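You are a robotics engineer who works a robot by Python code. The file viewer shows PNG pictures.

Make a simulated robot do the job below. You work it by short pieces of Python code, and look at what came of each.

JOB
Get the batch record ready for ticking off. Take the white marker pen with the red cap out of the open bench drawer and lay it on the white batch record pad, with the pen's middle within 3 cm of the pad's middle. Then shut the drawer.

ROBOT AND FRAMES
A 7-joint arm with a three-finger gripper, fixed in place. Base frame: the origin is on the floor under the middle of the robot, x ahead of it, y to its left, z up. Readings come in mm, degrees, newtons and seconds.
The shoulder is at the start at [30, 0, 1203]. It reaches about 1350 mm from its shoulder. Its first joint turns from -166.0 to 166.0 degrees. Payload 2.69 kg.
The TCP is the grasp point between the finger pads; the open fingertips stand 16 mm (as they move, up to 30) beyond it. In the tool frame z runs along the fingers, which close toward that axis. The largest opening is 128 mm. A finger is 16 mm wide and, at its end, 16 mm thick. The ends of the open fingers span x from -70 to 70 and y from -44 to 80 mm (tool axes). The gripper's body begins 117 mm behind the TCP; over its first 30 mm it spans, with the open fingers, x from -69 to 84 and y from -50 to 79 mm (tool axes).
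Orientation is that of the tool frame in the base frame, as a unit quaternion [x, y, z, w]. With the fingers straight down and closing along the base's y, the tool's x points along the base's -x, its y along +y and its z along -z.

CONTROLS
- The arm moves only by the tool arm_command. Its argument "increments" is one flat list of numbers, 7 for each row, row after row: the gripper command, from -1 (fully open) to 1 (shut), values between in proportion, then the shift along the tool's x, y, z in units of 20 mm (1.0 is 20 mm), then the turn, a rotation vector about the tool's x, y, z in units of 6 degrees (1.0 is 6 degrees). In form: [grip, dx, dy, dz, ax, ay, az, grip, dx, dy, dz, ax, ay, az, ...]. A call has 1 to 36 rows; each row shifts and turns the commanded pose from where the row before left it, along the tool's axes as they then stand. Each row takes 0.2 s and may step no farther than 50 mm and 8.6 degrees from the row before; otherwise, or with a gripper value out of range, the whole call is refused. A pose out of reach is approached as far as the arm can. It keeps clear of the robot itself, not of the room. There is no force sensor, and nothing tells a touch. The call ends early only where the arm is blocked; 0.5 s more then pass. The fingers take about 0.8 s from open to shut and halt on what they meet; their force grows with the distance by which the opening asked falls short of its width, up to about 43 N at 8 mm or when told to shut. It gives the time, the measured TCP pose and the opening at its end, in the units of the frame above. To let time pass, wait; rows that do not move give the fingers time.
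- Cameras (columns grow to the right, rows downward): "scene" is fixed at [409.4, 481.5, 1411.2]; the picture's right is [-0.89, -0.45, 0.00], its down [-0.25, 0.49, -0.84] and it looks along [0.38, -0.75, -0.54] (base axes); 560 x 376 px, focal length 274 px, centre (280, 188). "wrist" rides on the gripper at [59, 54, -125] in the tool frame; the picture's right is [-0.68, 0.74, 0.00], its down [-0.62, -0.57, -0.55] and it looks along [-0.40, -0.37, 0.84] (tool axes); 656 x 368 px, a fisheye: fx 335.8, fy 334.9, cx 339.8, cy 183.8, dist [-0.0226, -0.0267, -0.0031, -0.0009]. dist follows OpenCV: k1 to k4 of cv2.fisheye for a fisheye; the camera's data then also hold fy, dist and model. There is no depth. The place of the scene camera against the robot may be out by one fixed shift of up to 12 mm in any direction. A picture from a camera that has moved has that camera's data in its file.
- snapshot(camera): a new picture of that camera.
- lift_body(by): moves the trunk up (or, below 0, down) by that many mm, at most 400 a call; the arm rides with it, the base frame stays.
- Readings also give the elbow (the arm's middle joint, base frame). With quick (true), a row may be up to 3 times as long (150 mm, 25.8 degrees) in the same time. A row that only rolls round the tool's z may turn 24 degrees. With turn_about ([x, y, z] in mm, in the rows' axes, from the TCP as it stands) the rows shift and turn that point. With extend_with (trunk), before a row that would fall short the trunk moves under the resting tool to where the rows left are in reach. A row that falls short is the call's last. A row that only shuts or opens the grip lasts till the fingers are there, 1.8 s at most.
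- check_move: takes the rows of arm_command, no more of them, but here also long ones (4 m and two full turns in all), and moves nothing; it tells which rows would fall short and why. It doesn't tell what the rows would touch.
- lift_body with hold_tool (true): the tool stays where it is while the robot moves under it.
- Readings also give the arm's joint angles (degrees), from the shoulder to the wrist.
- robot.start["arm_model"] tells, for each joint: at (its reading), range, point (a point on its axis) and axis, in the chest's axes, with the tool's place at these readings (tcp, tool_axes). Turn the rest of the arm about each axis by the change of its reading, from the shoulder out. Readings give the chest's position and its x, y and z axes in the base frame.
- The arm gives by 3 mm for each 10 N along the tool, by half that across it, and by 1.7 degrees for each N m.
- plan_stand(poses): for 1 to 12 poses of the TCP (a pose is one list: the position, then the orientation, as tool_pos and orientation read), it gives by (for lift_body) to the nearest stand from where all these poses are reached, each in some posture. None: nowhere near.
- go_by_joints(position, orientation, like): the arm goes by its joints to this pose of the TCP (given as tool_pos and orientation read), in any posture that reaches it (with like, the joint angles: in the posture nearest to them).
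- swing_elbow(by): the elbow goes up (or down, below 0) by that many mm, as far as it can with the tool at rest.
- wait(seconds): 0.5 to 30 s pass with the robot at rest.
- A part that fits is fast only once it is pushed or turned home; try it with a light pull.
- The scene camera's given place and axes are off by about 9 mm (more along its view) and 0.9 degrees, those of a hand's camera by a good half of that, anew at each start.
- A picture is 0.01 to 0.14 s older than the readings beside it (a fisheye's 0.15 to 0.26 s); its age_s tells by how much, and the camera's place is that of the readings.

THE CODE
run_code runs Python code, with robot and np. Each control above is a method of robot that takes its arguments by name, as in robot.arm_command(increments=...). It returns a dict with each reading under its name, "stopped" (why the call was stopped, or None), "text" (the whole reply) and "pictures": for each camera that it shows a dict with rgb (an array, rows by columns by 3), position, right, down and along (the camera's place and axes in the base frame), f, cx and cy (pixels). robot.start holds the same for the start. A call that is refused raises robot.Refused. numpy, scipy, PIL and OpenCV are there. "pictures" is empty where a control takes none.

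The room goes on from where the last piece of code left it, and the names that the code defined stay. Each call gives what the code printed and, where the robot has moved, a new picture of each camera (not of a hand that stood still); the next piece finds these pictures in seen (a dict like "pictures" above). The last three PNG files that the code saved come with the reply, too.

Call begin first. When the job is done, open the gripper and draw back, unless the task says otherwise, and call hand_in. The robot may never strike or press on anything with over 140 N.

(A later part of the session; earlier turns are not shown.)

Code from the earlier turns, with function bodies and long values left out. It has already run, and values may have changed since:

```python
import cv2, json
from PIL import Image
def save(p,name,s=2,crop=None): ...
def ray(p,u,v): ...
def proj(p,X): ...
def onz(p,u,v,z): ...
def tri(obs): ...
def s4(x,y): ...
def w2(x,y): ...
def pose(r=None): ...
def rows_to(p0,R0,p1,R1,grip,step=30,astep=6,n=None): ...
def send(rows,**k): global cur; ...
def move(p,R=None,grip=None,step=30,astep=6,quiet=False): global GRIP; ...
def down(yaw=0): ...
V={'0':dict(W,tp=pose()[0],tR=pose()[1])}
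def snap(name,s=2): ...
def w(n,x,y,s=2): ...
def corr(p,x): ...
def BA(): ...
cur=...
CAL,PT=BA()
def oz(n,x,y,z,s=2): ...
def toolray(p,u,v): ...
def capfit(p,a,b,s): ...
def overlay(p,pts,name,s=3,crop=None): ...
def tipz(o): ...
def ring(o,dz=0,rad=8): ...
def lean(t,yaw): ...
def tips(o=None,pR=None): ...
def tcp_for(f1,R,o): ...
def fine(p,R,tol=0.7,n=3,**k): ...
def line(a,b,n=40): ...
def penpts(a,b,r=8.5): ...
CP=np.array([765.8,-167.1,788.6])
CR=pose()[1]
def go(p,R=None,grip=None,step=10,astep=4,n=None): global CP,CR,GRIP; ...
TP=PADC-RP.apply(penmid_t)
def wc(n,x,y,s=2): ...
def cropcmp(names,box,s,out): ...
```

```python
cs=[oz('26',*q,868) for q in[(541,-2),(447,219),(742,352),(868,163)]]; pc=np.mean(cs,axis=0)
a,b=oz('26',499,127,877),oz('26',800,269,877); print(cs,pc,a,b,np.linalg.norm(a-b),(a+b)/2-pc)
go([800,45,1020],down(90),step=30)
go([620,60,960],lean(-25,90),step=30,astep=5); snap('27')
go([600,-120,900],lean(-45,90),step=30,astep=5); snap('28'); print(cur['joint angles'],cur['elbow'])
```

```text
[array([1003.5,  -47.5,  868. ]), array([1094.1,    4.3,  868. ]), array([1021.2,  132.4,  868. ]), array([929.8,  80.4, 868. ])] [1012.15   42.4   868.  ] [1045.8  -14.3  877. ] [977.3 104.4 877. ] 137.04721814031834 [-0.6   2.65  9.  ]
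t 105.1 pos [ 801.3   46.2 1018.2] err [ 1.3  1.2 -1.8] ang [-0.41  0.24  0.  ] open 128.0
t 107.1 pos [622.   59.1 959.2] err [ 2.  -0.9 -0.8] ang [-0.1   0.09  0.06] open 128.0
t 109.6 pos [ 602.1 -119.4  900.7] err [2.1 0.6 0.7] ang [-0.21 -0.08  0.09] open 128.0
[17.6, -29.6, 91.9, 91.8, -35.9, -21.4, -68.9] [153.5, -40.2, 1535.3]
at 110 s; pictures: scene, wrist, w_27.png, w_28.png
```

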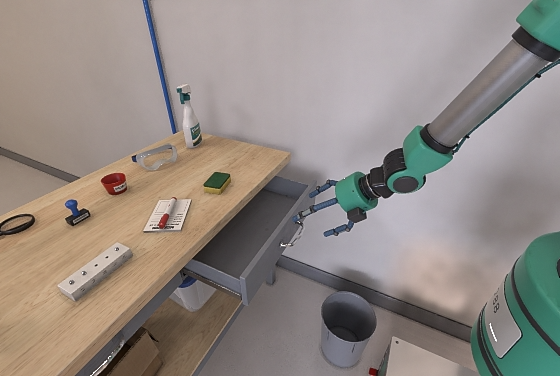

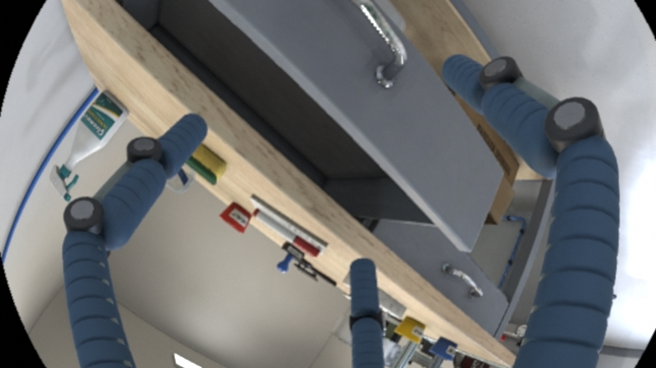

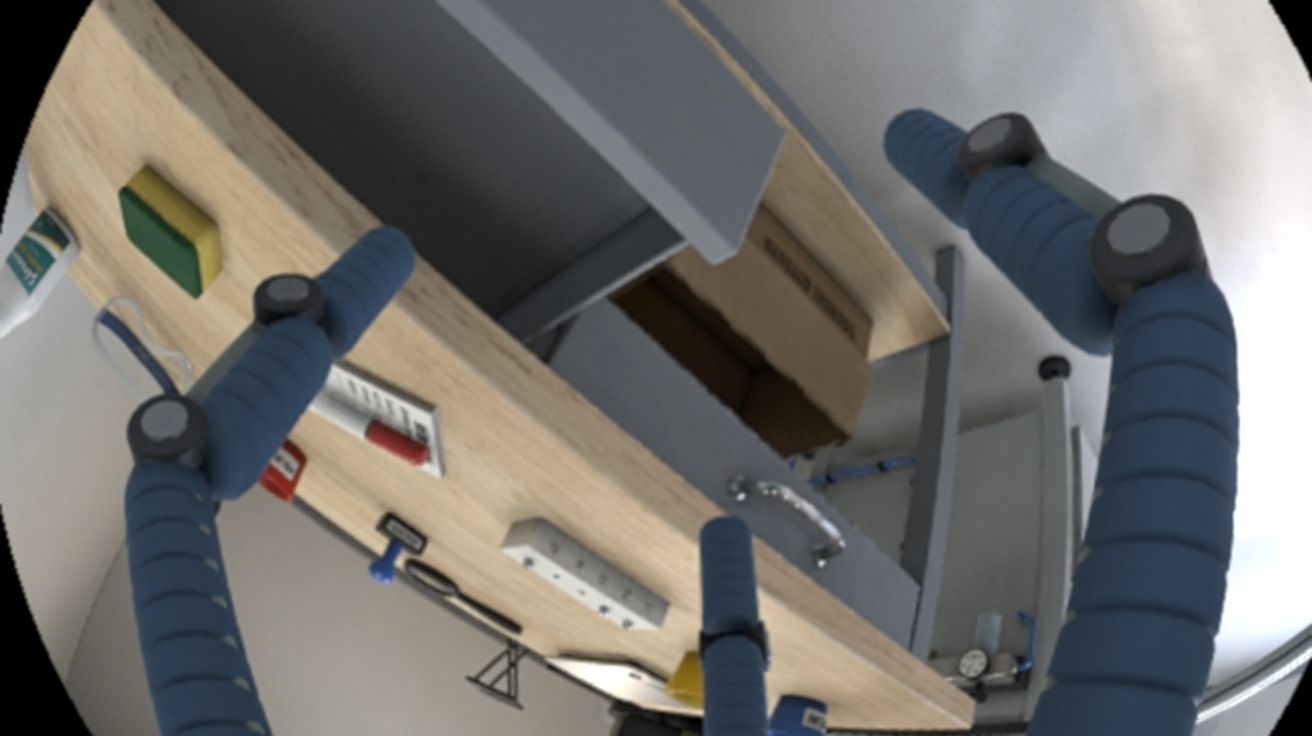

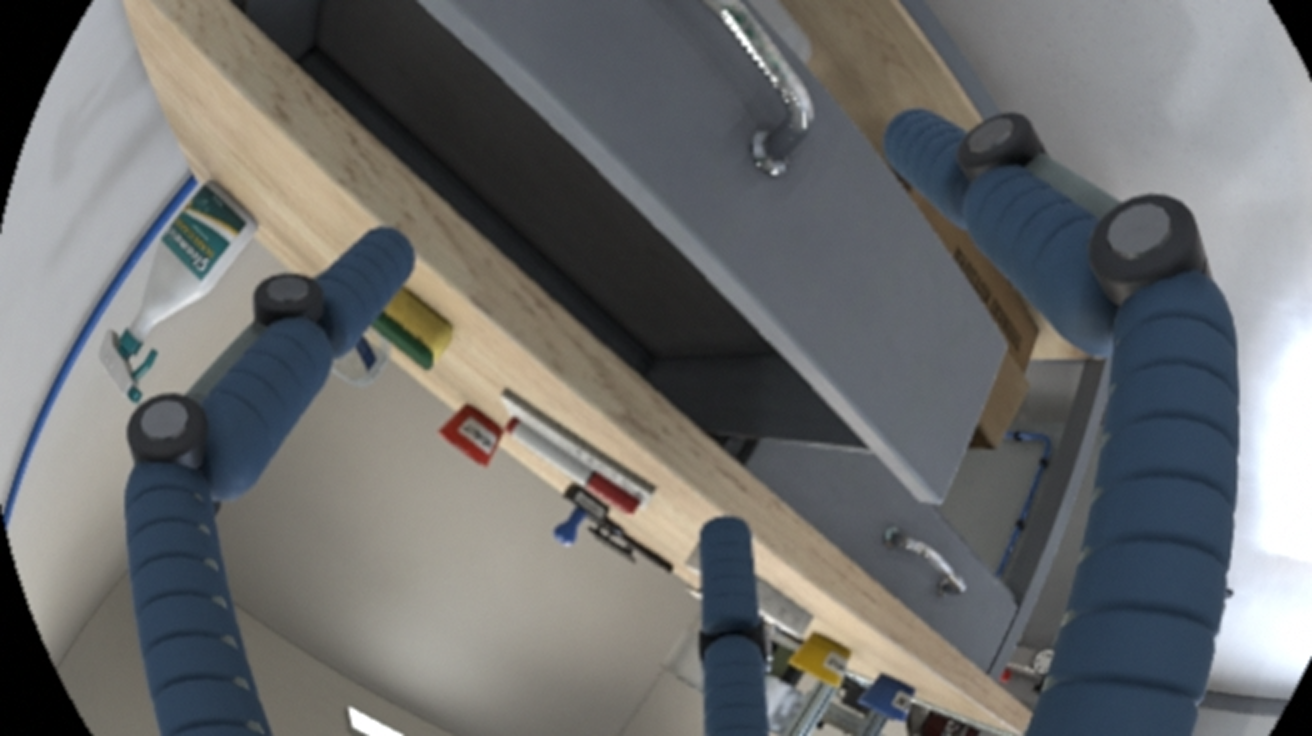

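```python
print('nb handle',tri([wc('27',738,489),wc('28',893,537)]),tri([wc('27',820,557),wc('28',945,587)]))
print('nb corner',tri([wc('27',920,586),wc('28',1018,607)]))
print('our bottom corner',tri([wc('27',784,133),wc('28',1007,346)]),'top',tri([wc('27',736,253),wc('28',941,503)]))
print('our handle',tri([wc('1',708,227),wc('28',768,153)]))
def onx(n,x,y,X,s=2):
    o,d=ray(*wc(n,x,y,s)); return (o+d*(X-o[0])/d[0]).round(1)
print(onx('1',590,326,697),onx('1',708,227,697),onx('28',768,153,697))
print('nb bottom corner',oz('27',610,298,686),'bench lower edge',onx('27',600,412,861),onx('28',600,335,861),onx('27',480,420,861))
for t,yw in((-60,90),(-65,90),(-65,-90),(-65,30)):
    R=lean(t,yw)
    rows=rows_to(CP,CR,np.array([620,-160,820.]),R,1,60,12)+rows_to(np.array([620,-160,820.]),R,np.array([880,-160,795.]),R,1,40,12)
    try: print(t,yw,robot.check_move(increments=[float(x) for r in rows for x in r])['text'])
    except Exception as e: print(t,yw,e)
```

```text
nb handle (array([917.9, 337.7, 757.2]), [1.3, 1.3]) (array([921.7, 471.7, 755.2]), [1.4, 1.4])
nb corner (array([915.9, 663. , 700.9]), [0.1, 0.1])
our bottom corner (array([696.2, 108.2, 702. ]), [0.4, 0.4]) top (array([698.3, 110.6, 815.1]), [0.3, 0.3])
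our handle (array([693.1, -95.7, 759.7]), [0.4, 0.4])
[ 697.  -232.6  744.2] [697.  -98.5 746.4] [697.  -94.6 756.7]
nb bottom corner [927.1 149.8 686. ] bench lower edge [861.  158.6 823.7] [861.  -54.7 819.2] [861.   92.4 881.2]
-60 90 every row is in reach
-65 90 every row is in reach
-65 -90 every row is in reach
-65 30 every row is in reach
at 110 s; pictures: scene, wrist
```

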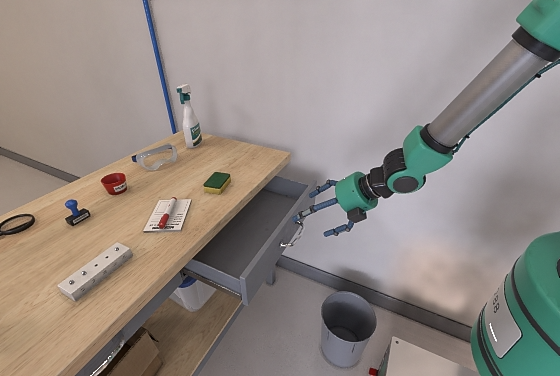

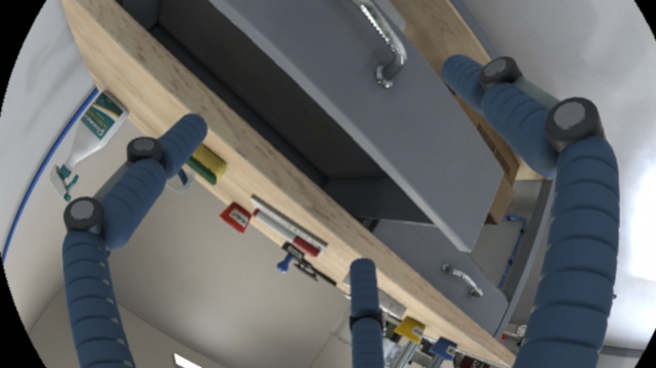

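```python
RD=lean(-70,90)
rows=rows_to(CP,CR,np.array([610,-45,760.]),RD,1,30,6)+rows_to(np.array([610,-45,760.]),RD,np.array([900,-45,760.]),RD,1,30,12)
print(robot.check_move(increments=[float(x) for r in rows for x in r])['text'])
go(CP,grip=1,n=2)
go([610,-45,760],RD,step=20,astep=3); print(cur['joint angles'],cur['elbow'])
go([655,-45,760],step=10); snap('29')
```

```text
every row is in reach
t 112.3 pos [ 600.9 -120.6  900. ] err [ 0.9 -0.6  0. ] ang [-0.18 -0.05  0.01] open 2.2
t 114.7 pos [611.2 -47.3 760. ] err [ 1.2 -2.3  0. ] ang [-0.19  0.04 -0.43] open 2.2
[7.8, 12.2, 86.4, 86.9, -7.1, -75.4, -90.9] [352.5, -44.1, 1367.2]
t 116.1 pos [655.6 -44.2 759.1] err [ 0.6  0.8 -0.9] ang [-0.13  0.1  -0.39] open 2.2
at 117 s; pictures: scene, wrist, w_29.png
```

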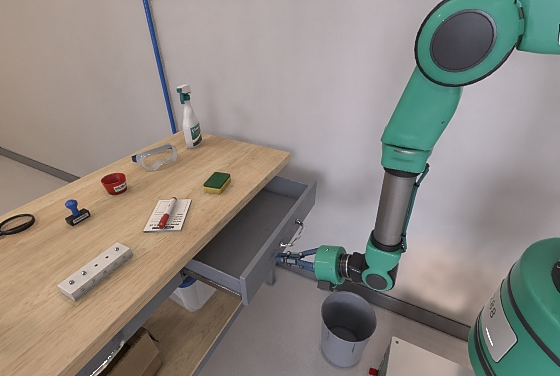

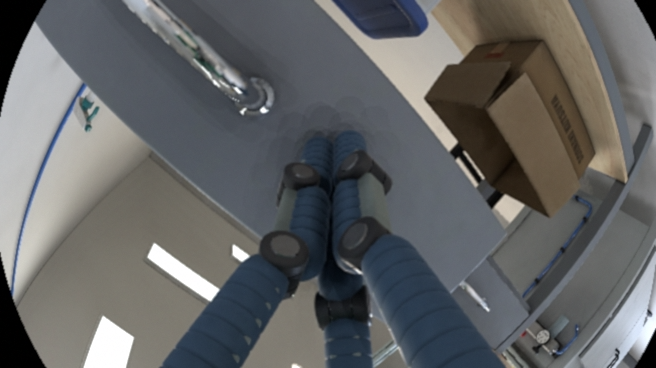

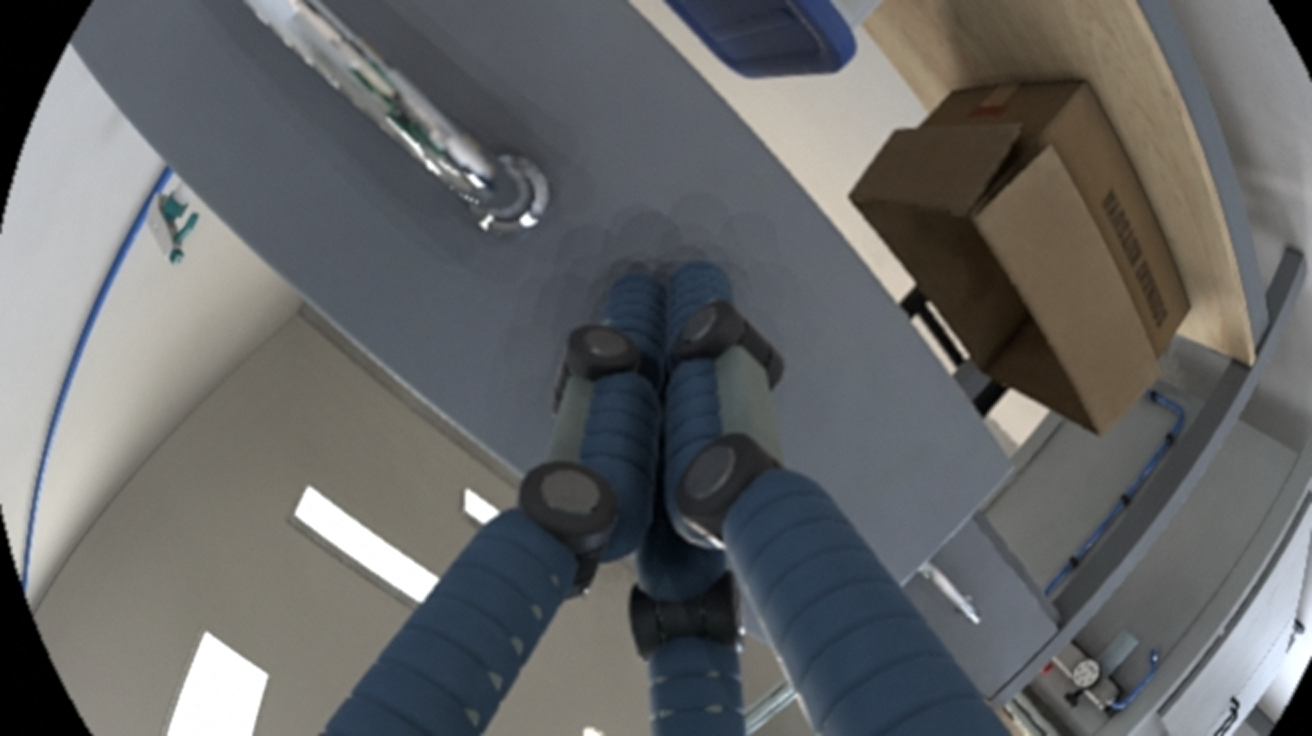

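```python
for x,st in((690,4),(760,8),(850,8)):
    r=go([x,-45,759],step=st)
    if r['stopped'] or abs(pose()[0][0]-x)>6: break
snap('30')
```

```text
t 118.8 pos [689.  -46.7 759.2] err [-1.  -1.7  0.2] ang [-0.01 -0.01 -0.41] open 2.2
t 121.0 pos [758.6 -45.6 757.7] err [-1.4 -0.6 -1.3] ang [-0.04  0.28 -0.23] open 2.2
t 123.8 pos [848.6 -46.5 758.8] err [-1.4 -1.5 -0.2] ang [-0.15  0.26 -0.21] open 2.2
at 124 s; pictures: scene, wrist, w_30.png
```

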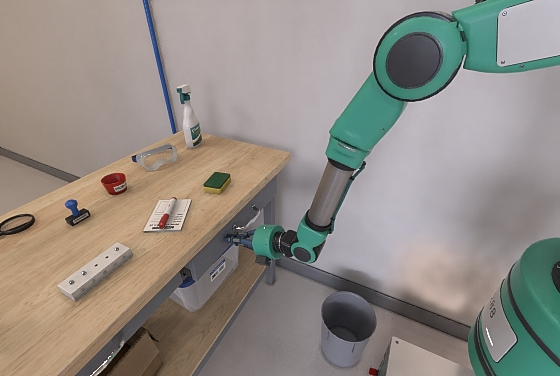

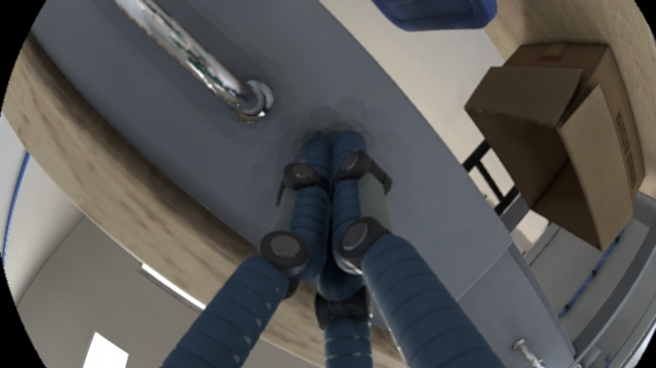

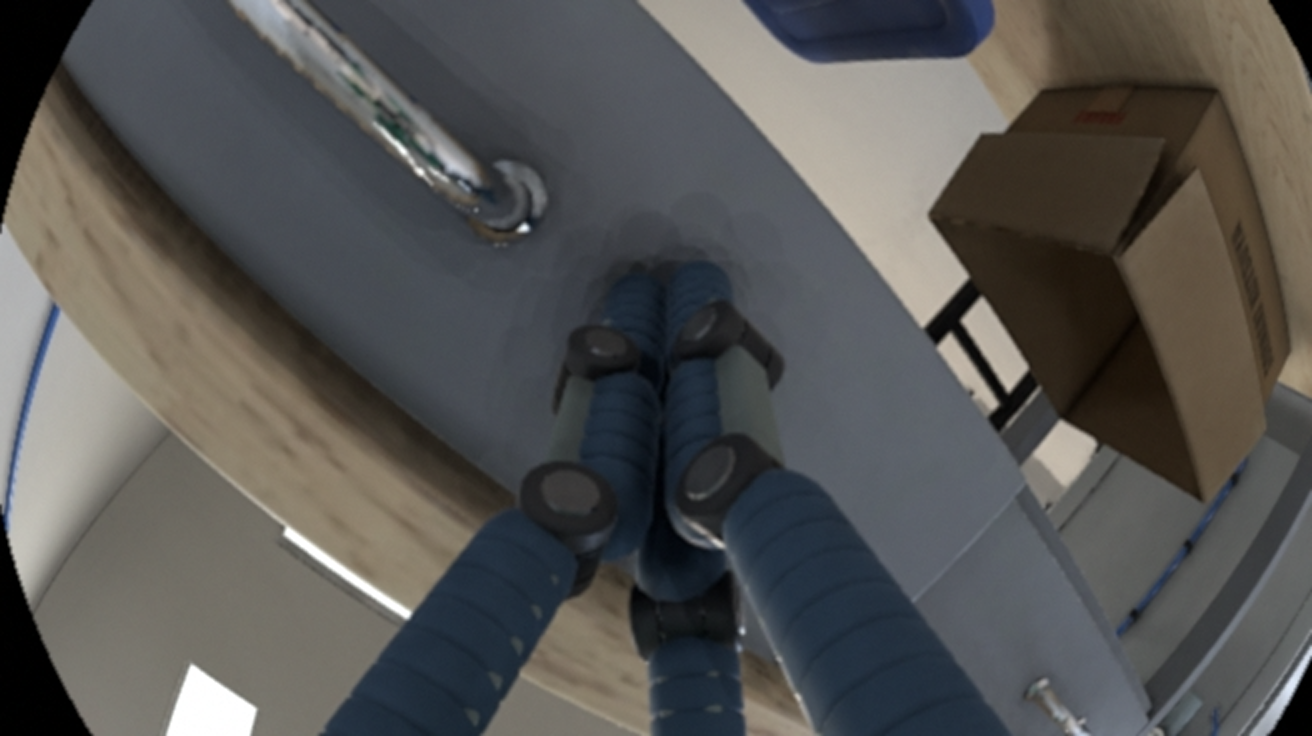

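```python
go([880,-45,759],step=5)
for x in np.arange(884,915,3):
    r=go([x,-45,759],n=1)
    if r['stopped'] or x-pose()[0][0]>5.5: break
snap('31')
```

```text
t 125.9 pos [880.1 -46.3 758.9] err [ 0.1 -1.3 -0.1] ang [-0.19  0.04 -0.43] open 2.2
t 127.0 pos [885.  -46.7 758.7] err [ 1.  -1.7 -0.3] ang [-0.26  0.1  -0.48] open 2.2
t 127.4 pos [886.4 -47.1 759.1] err [-0.6 -2.1  0.1] ang [-0.19  0.04 -0.43] open 2.2
t 127.7 pos [886.5 -47.2 759.2] err [-3.5 -2.2  0.2] ang [-0.26  0.1  -0.48] open 2.2
t 128.2 pos [886.6 -47.2 759.2] err [-6.4 -2.2  0.2] ang [-0.22  0.1  -0.25] open 2.2
at 129 s; pictures: scene, wrist, w_31.png
```

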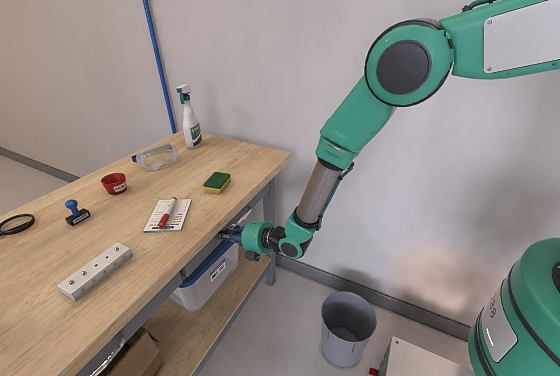

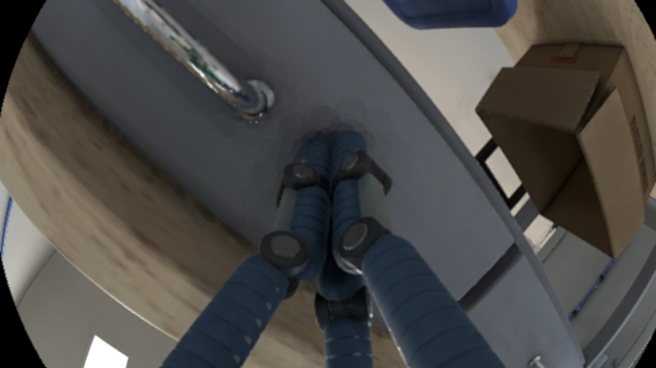

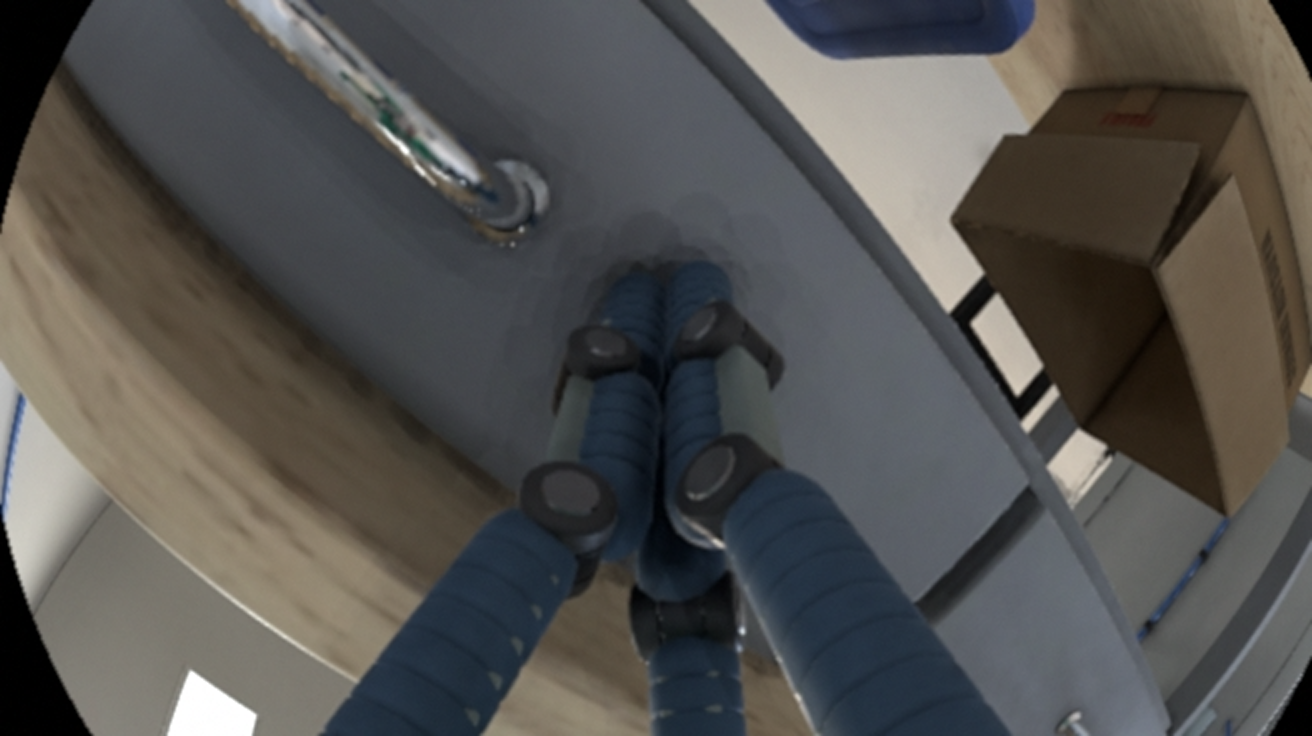

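```python
go([870,-45,759],step=4); go([760,-45,765],step=20)
go([740,0,775],grip=-1,step=20); snap('32')
go([740,130,775],step=20); snap('33')
```

```text
t 130.2 pos [869.5 -48.1 757.8] err [-0.5 -3.1 -1.2] ang [-0.19  0.04 -0.43] open 2.2
t 131.9 pos [761.3 -45.6 765.5] err [ 1.3 -0.6  0.5] ang [-0.19  0.04 -0.43] open 2.2
t 133.2 pos [740.8  -1.5 776. ] err [ 0.8 -1.5  1. ] ang [-0.2   0.22 -0.14] open 128.0
t 135.7 pos [740.  130.3 777.8] err [0.  0.3 2.8] ang [-0.29  0.17 -0.3 ] open 127.8
at 136 s; pictures: scene, wrist, w_32.png, w_33.png
```

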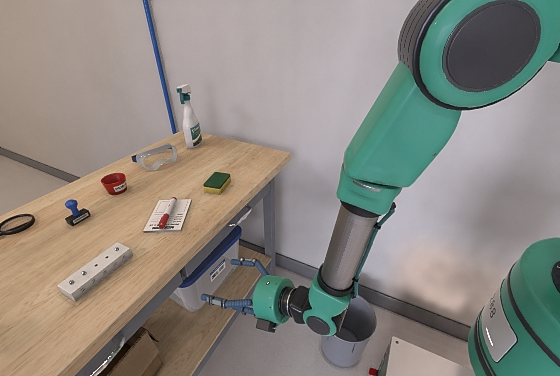

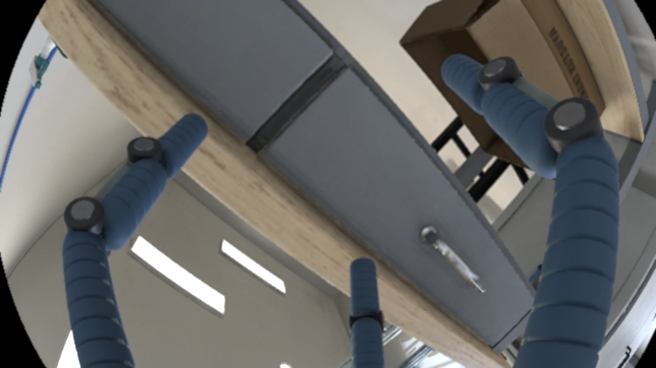

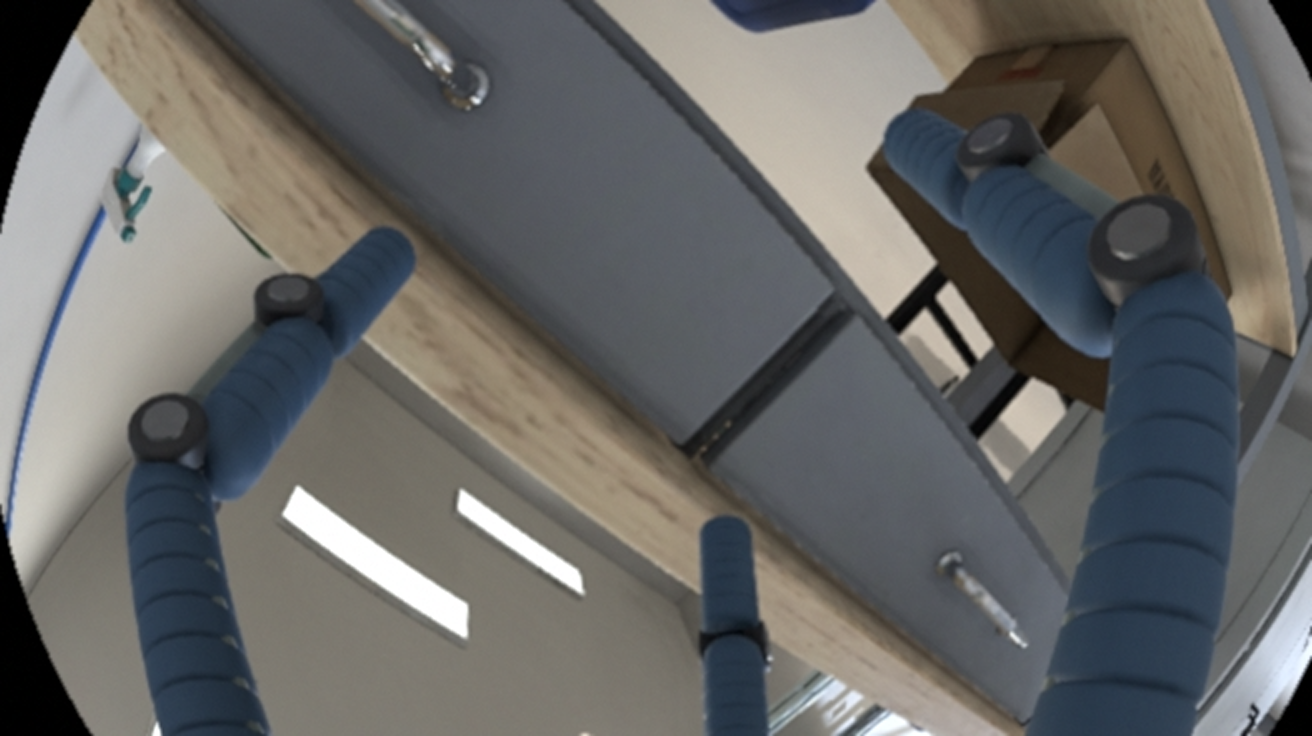

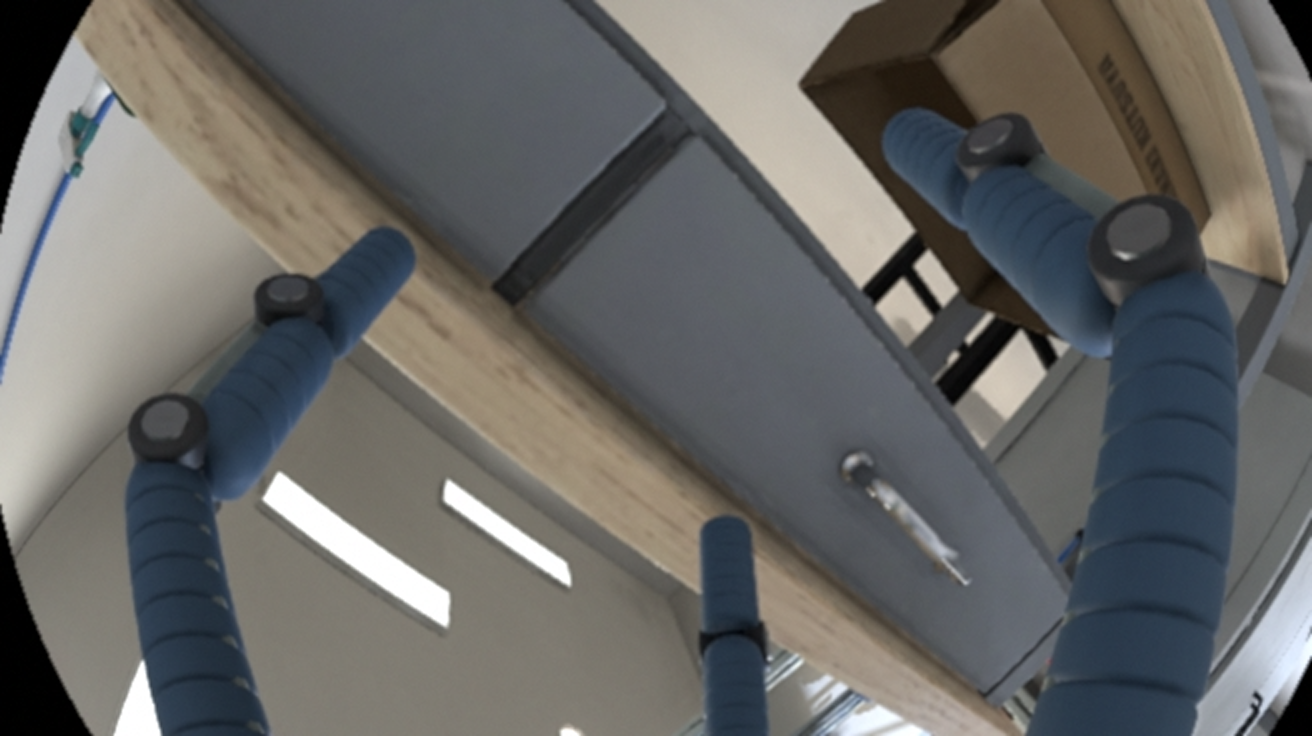

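```python
print('ours',tri([wc('32',835,290),wc('33',664,104)]),'neighbour',tri([wc('32',856,316),wc('33',697,137)]))
print('our handle',tri([wc('31',510,201),wc('32',466,85)]),'nb handle',tri([wc('32',949,564),wc('33',857,468)]))
go([680,100,800],step=25)
go([700,60,1000],lean(-40,90),step=25,astep=4)
go([900,20,1080],down(70),step=25,astep=4); robot.wait(seconds=2); snap('34')
```

```text
ours (array([916. , 108.8, 699.4]), [0.3, 0.3]) neighbour (array([920.8, 132.3, 698.4]), [0.1, 0.1])
our handle (array([905.4, -94. , 757.6]), [0.4, 0.4]) nb handle (array([920.1, 341.1, 757.6]), [0.0, 0.0])
t 137.3 pos [681.   99.9 798.8] err [ 1.  -0.1 -1.2] ang [-0.27  0.28 -0.19] open 127.8
t 139.5 pos [699.3  60.8 999.3] err [-0.7  0.8 -0.7] ang [-0.43 -0.02 -0.24] open 127.8
t 140.9 pos [ 745.8   51.2 1017.9] err [-154.2   31.2  -62.1] ang [ -5.66 -30.67  14.66] open 127.8
at 143 s; pictures: scene, wrist, w_34.png
```

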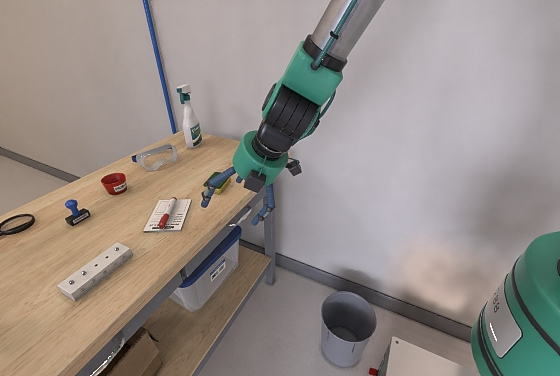

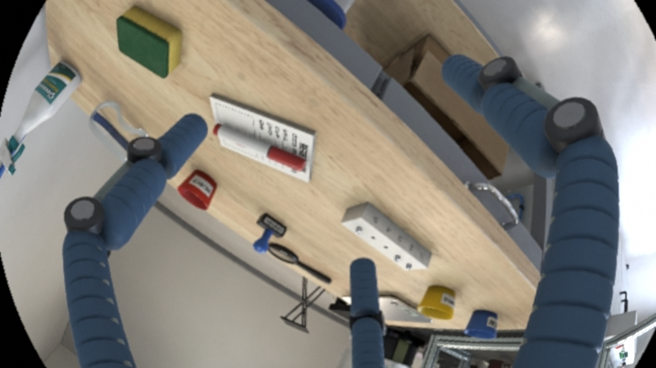

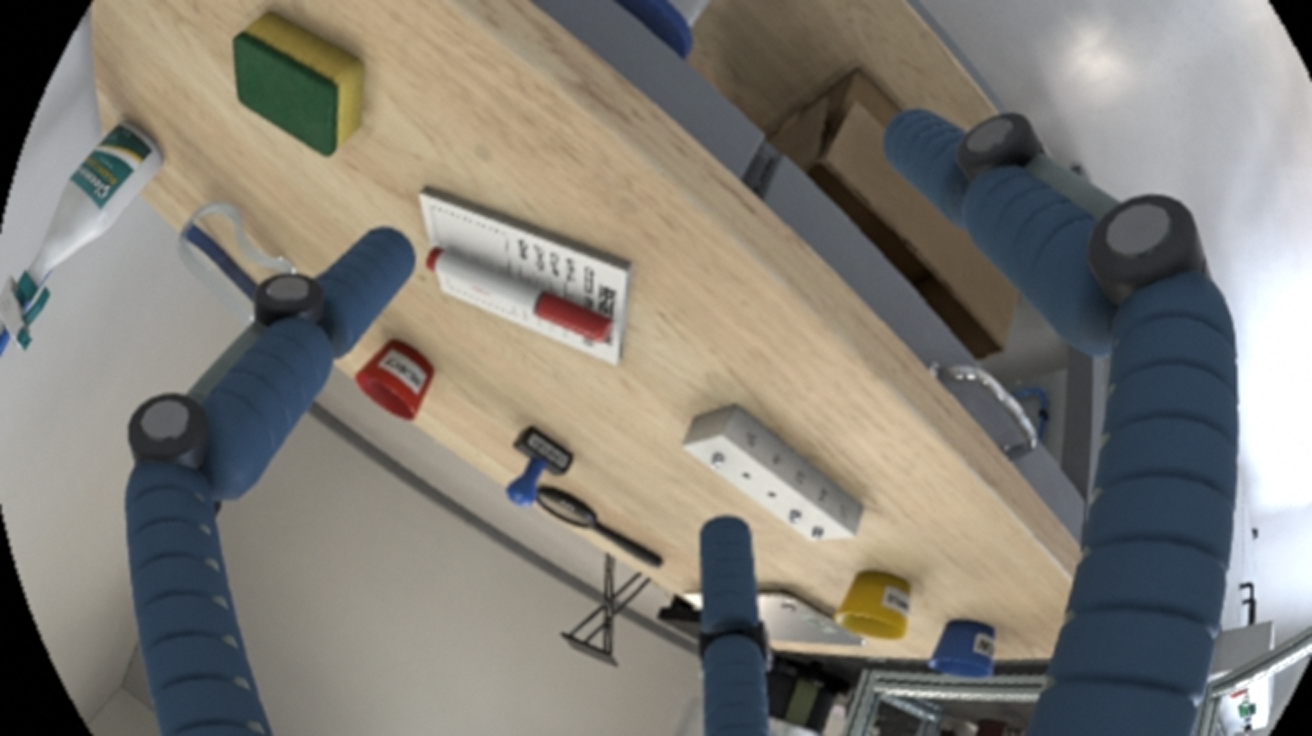

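```python
print(cur['text'])
print(oz('34',765,137,699),oz('34',781,153,699))
p=corr(V['34'],CAL)
# rectified view on the plane z=699
xs=np.arange(880,960,0.25); ys=np.arange(-60,330,0.25)
U=np.array([[proj(p,[x,y,699]) for y in ys[::8]] for x in xs[::8]],np.float32)
from scipy.ndimage import map_coordinates
ii,jj=np.meshgrid(np.arange(len(xs))/8,np.arange(len(ys))/8,indexing='ij')
mx=map_coordinates(U[...,0],[ii,jj],order=1,mode='nearest'); my=map_coordinates(U[...,1],[ii,jj],order=1,mode='nearest')
im=cv2.remap(np.ascontiguousarray(p['rgb']),mx,my,cv2.INTER_CUBIC)
Image.fromarray(im).save('rect.png')
f=im.astype(float); s=f[...,0]-f[...,2]
for y in(20,40,60,80,95,145,160,180,200,220,250):
    j=int((y+60)*4); c=s[:,j-20:j+20].mean(1); g=np.gradient(cv2.GaussianBlur(c[:,None],(1,21),4)[:,0]); print(y,xs[60+np.argmax(g[60:260])])
```

```text
time_s: 140.9
tool_pos: [745.8, 51.2, 1017.9]
orientation: [-0.651, 0.71, -0.191, 0.188]
opening: 127.8
joint angles: [-5.8, 23.1, 6.9, 120.5, 74.3, -4.6, -154.7]
elbow: [311.5, 30.8, 1678.0]
out of reach, approached as far as the arm can: row 3 (row 3: the arm can't take that pose from this posture; short by 5.0 mm and 1.0 degrees)
joints allow a turn about the tool's z of: [360.0, -10.0]
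trunk travel left (down, up): [-147.0, 203.0]
chest position: [0.4, -0.4, 1209.5]
chest axes: [[1.0, -0.0002, 0.0001], [0.0002, 1.0, 0.0], [-0.0001, 0.0, 1.0]]
[920. 111. 699.] [920.4 128.3 699. ]
20 917.5
40 907.5
60 907.25
80 908.5
95 908.0
145 897.75
160 908.25
180 933.25
200 928.75
220 944.75
250 944.5
at 143 s; pictures: rect.png
```

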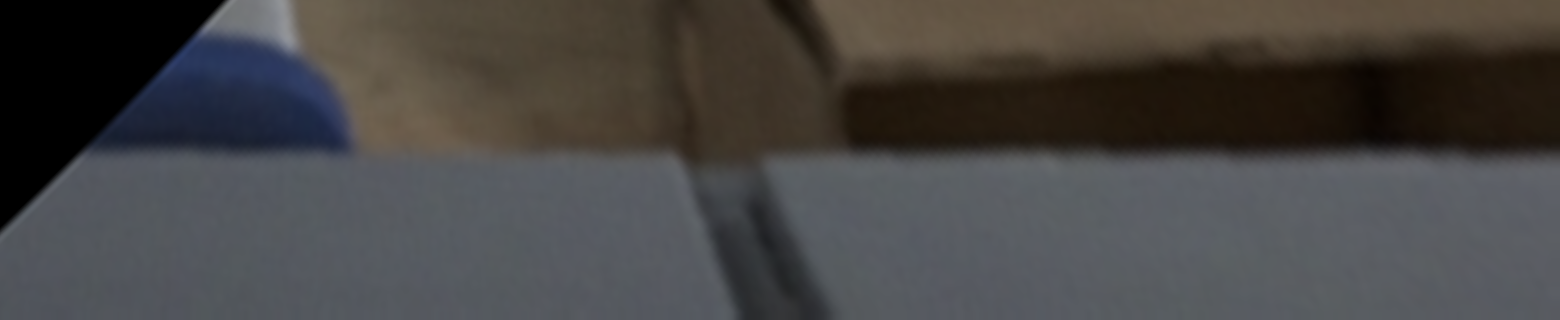

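```python
a,b=oz('34',430,258,877),oz('34',610,331,877); c=(oz('34',419,195,868)+oz('34',620,365,868))/2
print(a,b,(a+b)/2,c,np.linalg.norm(((a+b)/2-c)[:2]))
CP,CR=pose(); go(CP+[-40,0,70],step=20)
save(robot.snapshot(camera='scene')['pictures']['scene'],'s1.png',4,(40,120,330,330))
```

```text
[1049.1  -18.   877. ] [978.4 101.8 877. ] [1013.75   41.9   877.  ] [1013.55   42.05  868.  ] 0.25000000000003975
t 144.3 pos [ 729.2   52.2 1046.8] err [ 23.4   1.  -41.1] ang [ 0.1   0.1  -0.05] open 127.8
at 144 s; pictures: scene, wrist, s1.png
```

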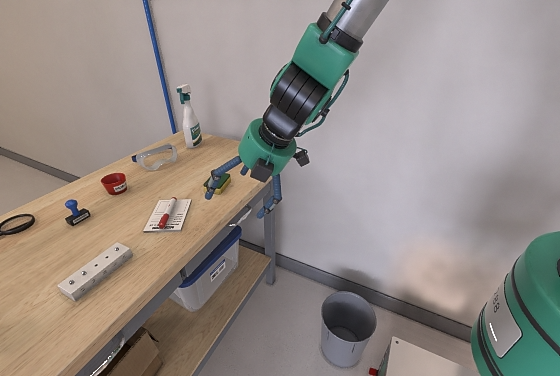

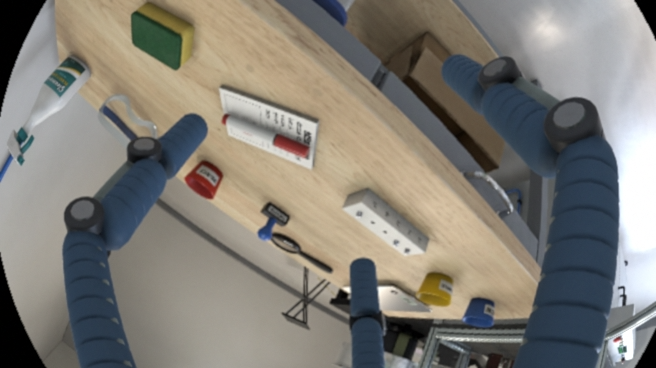

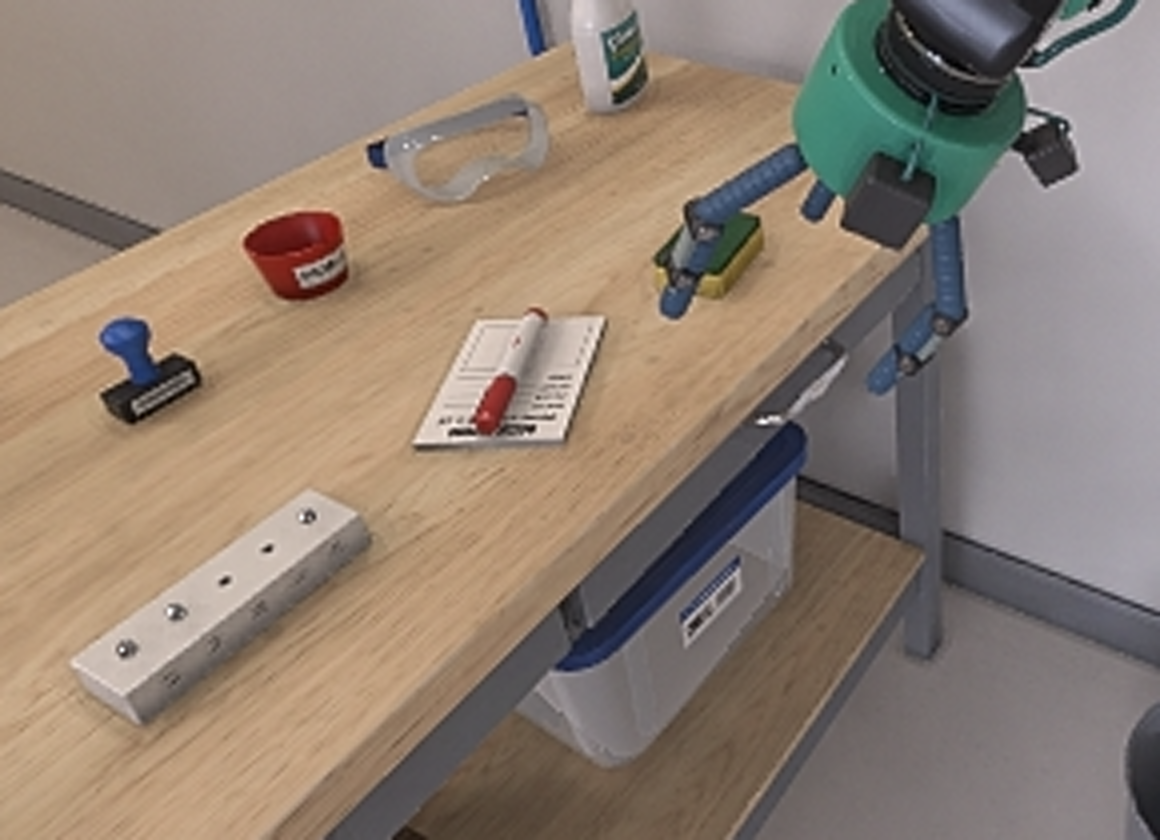

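Request:
hand_in()

```text
Handed in.
```

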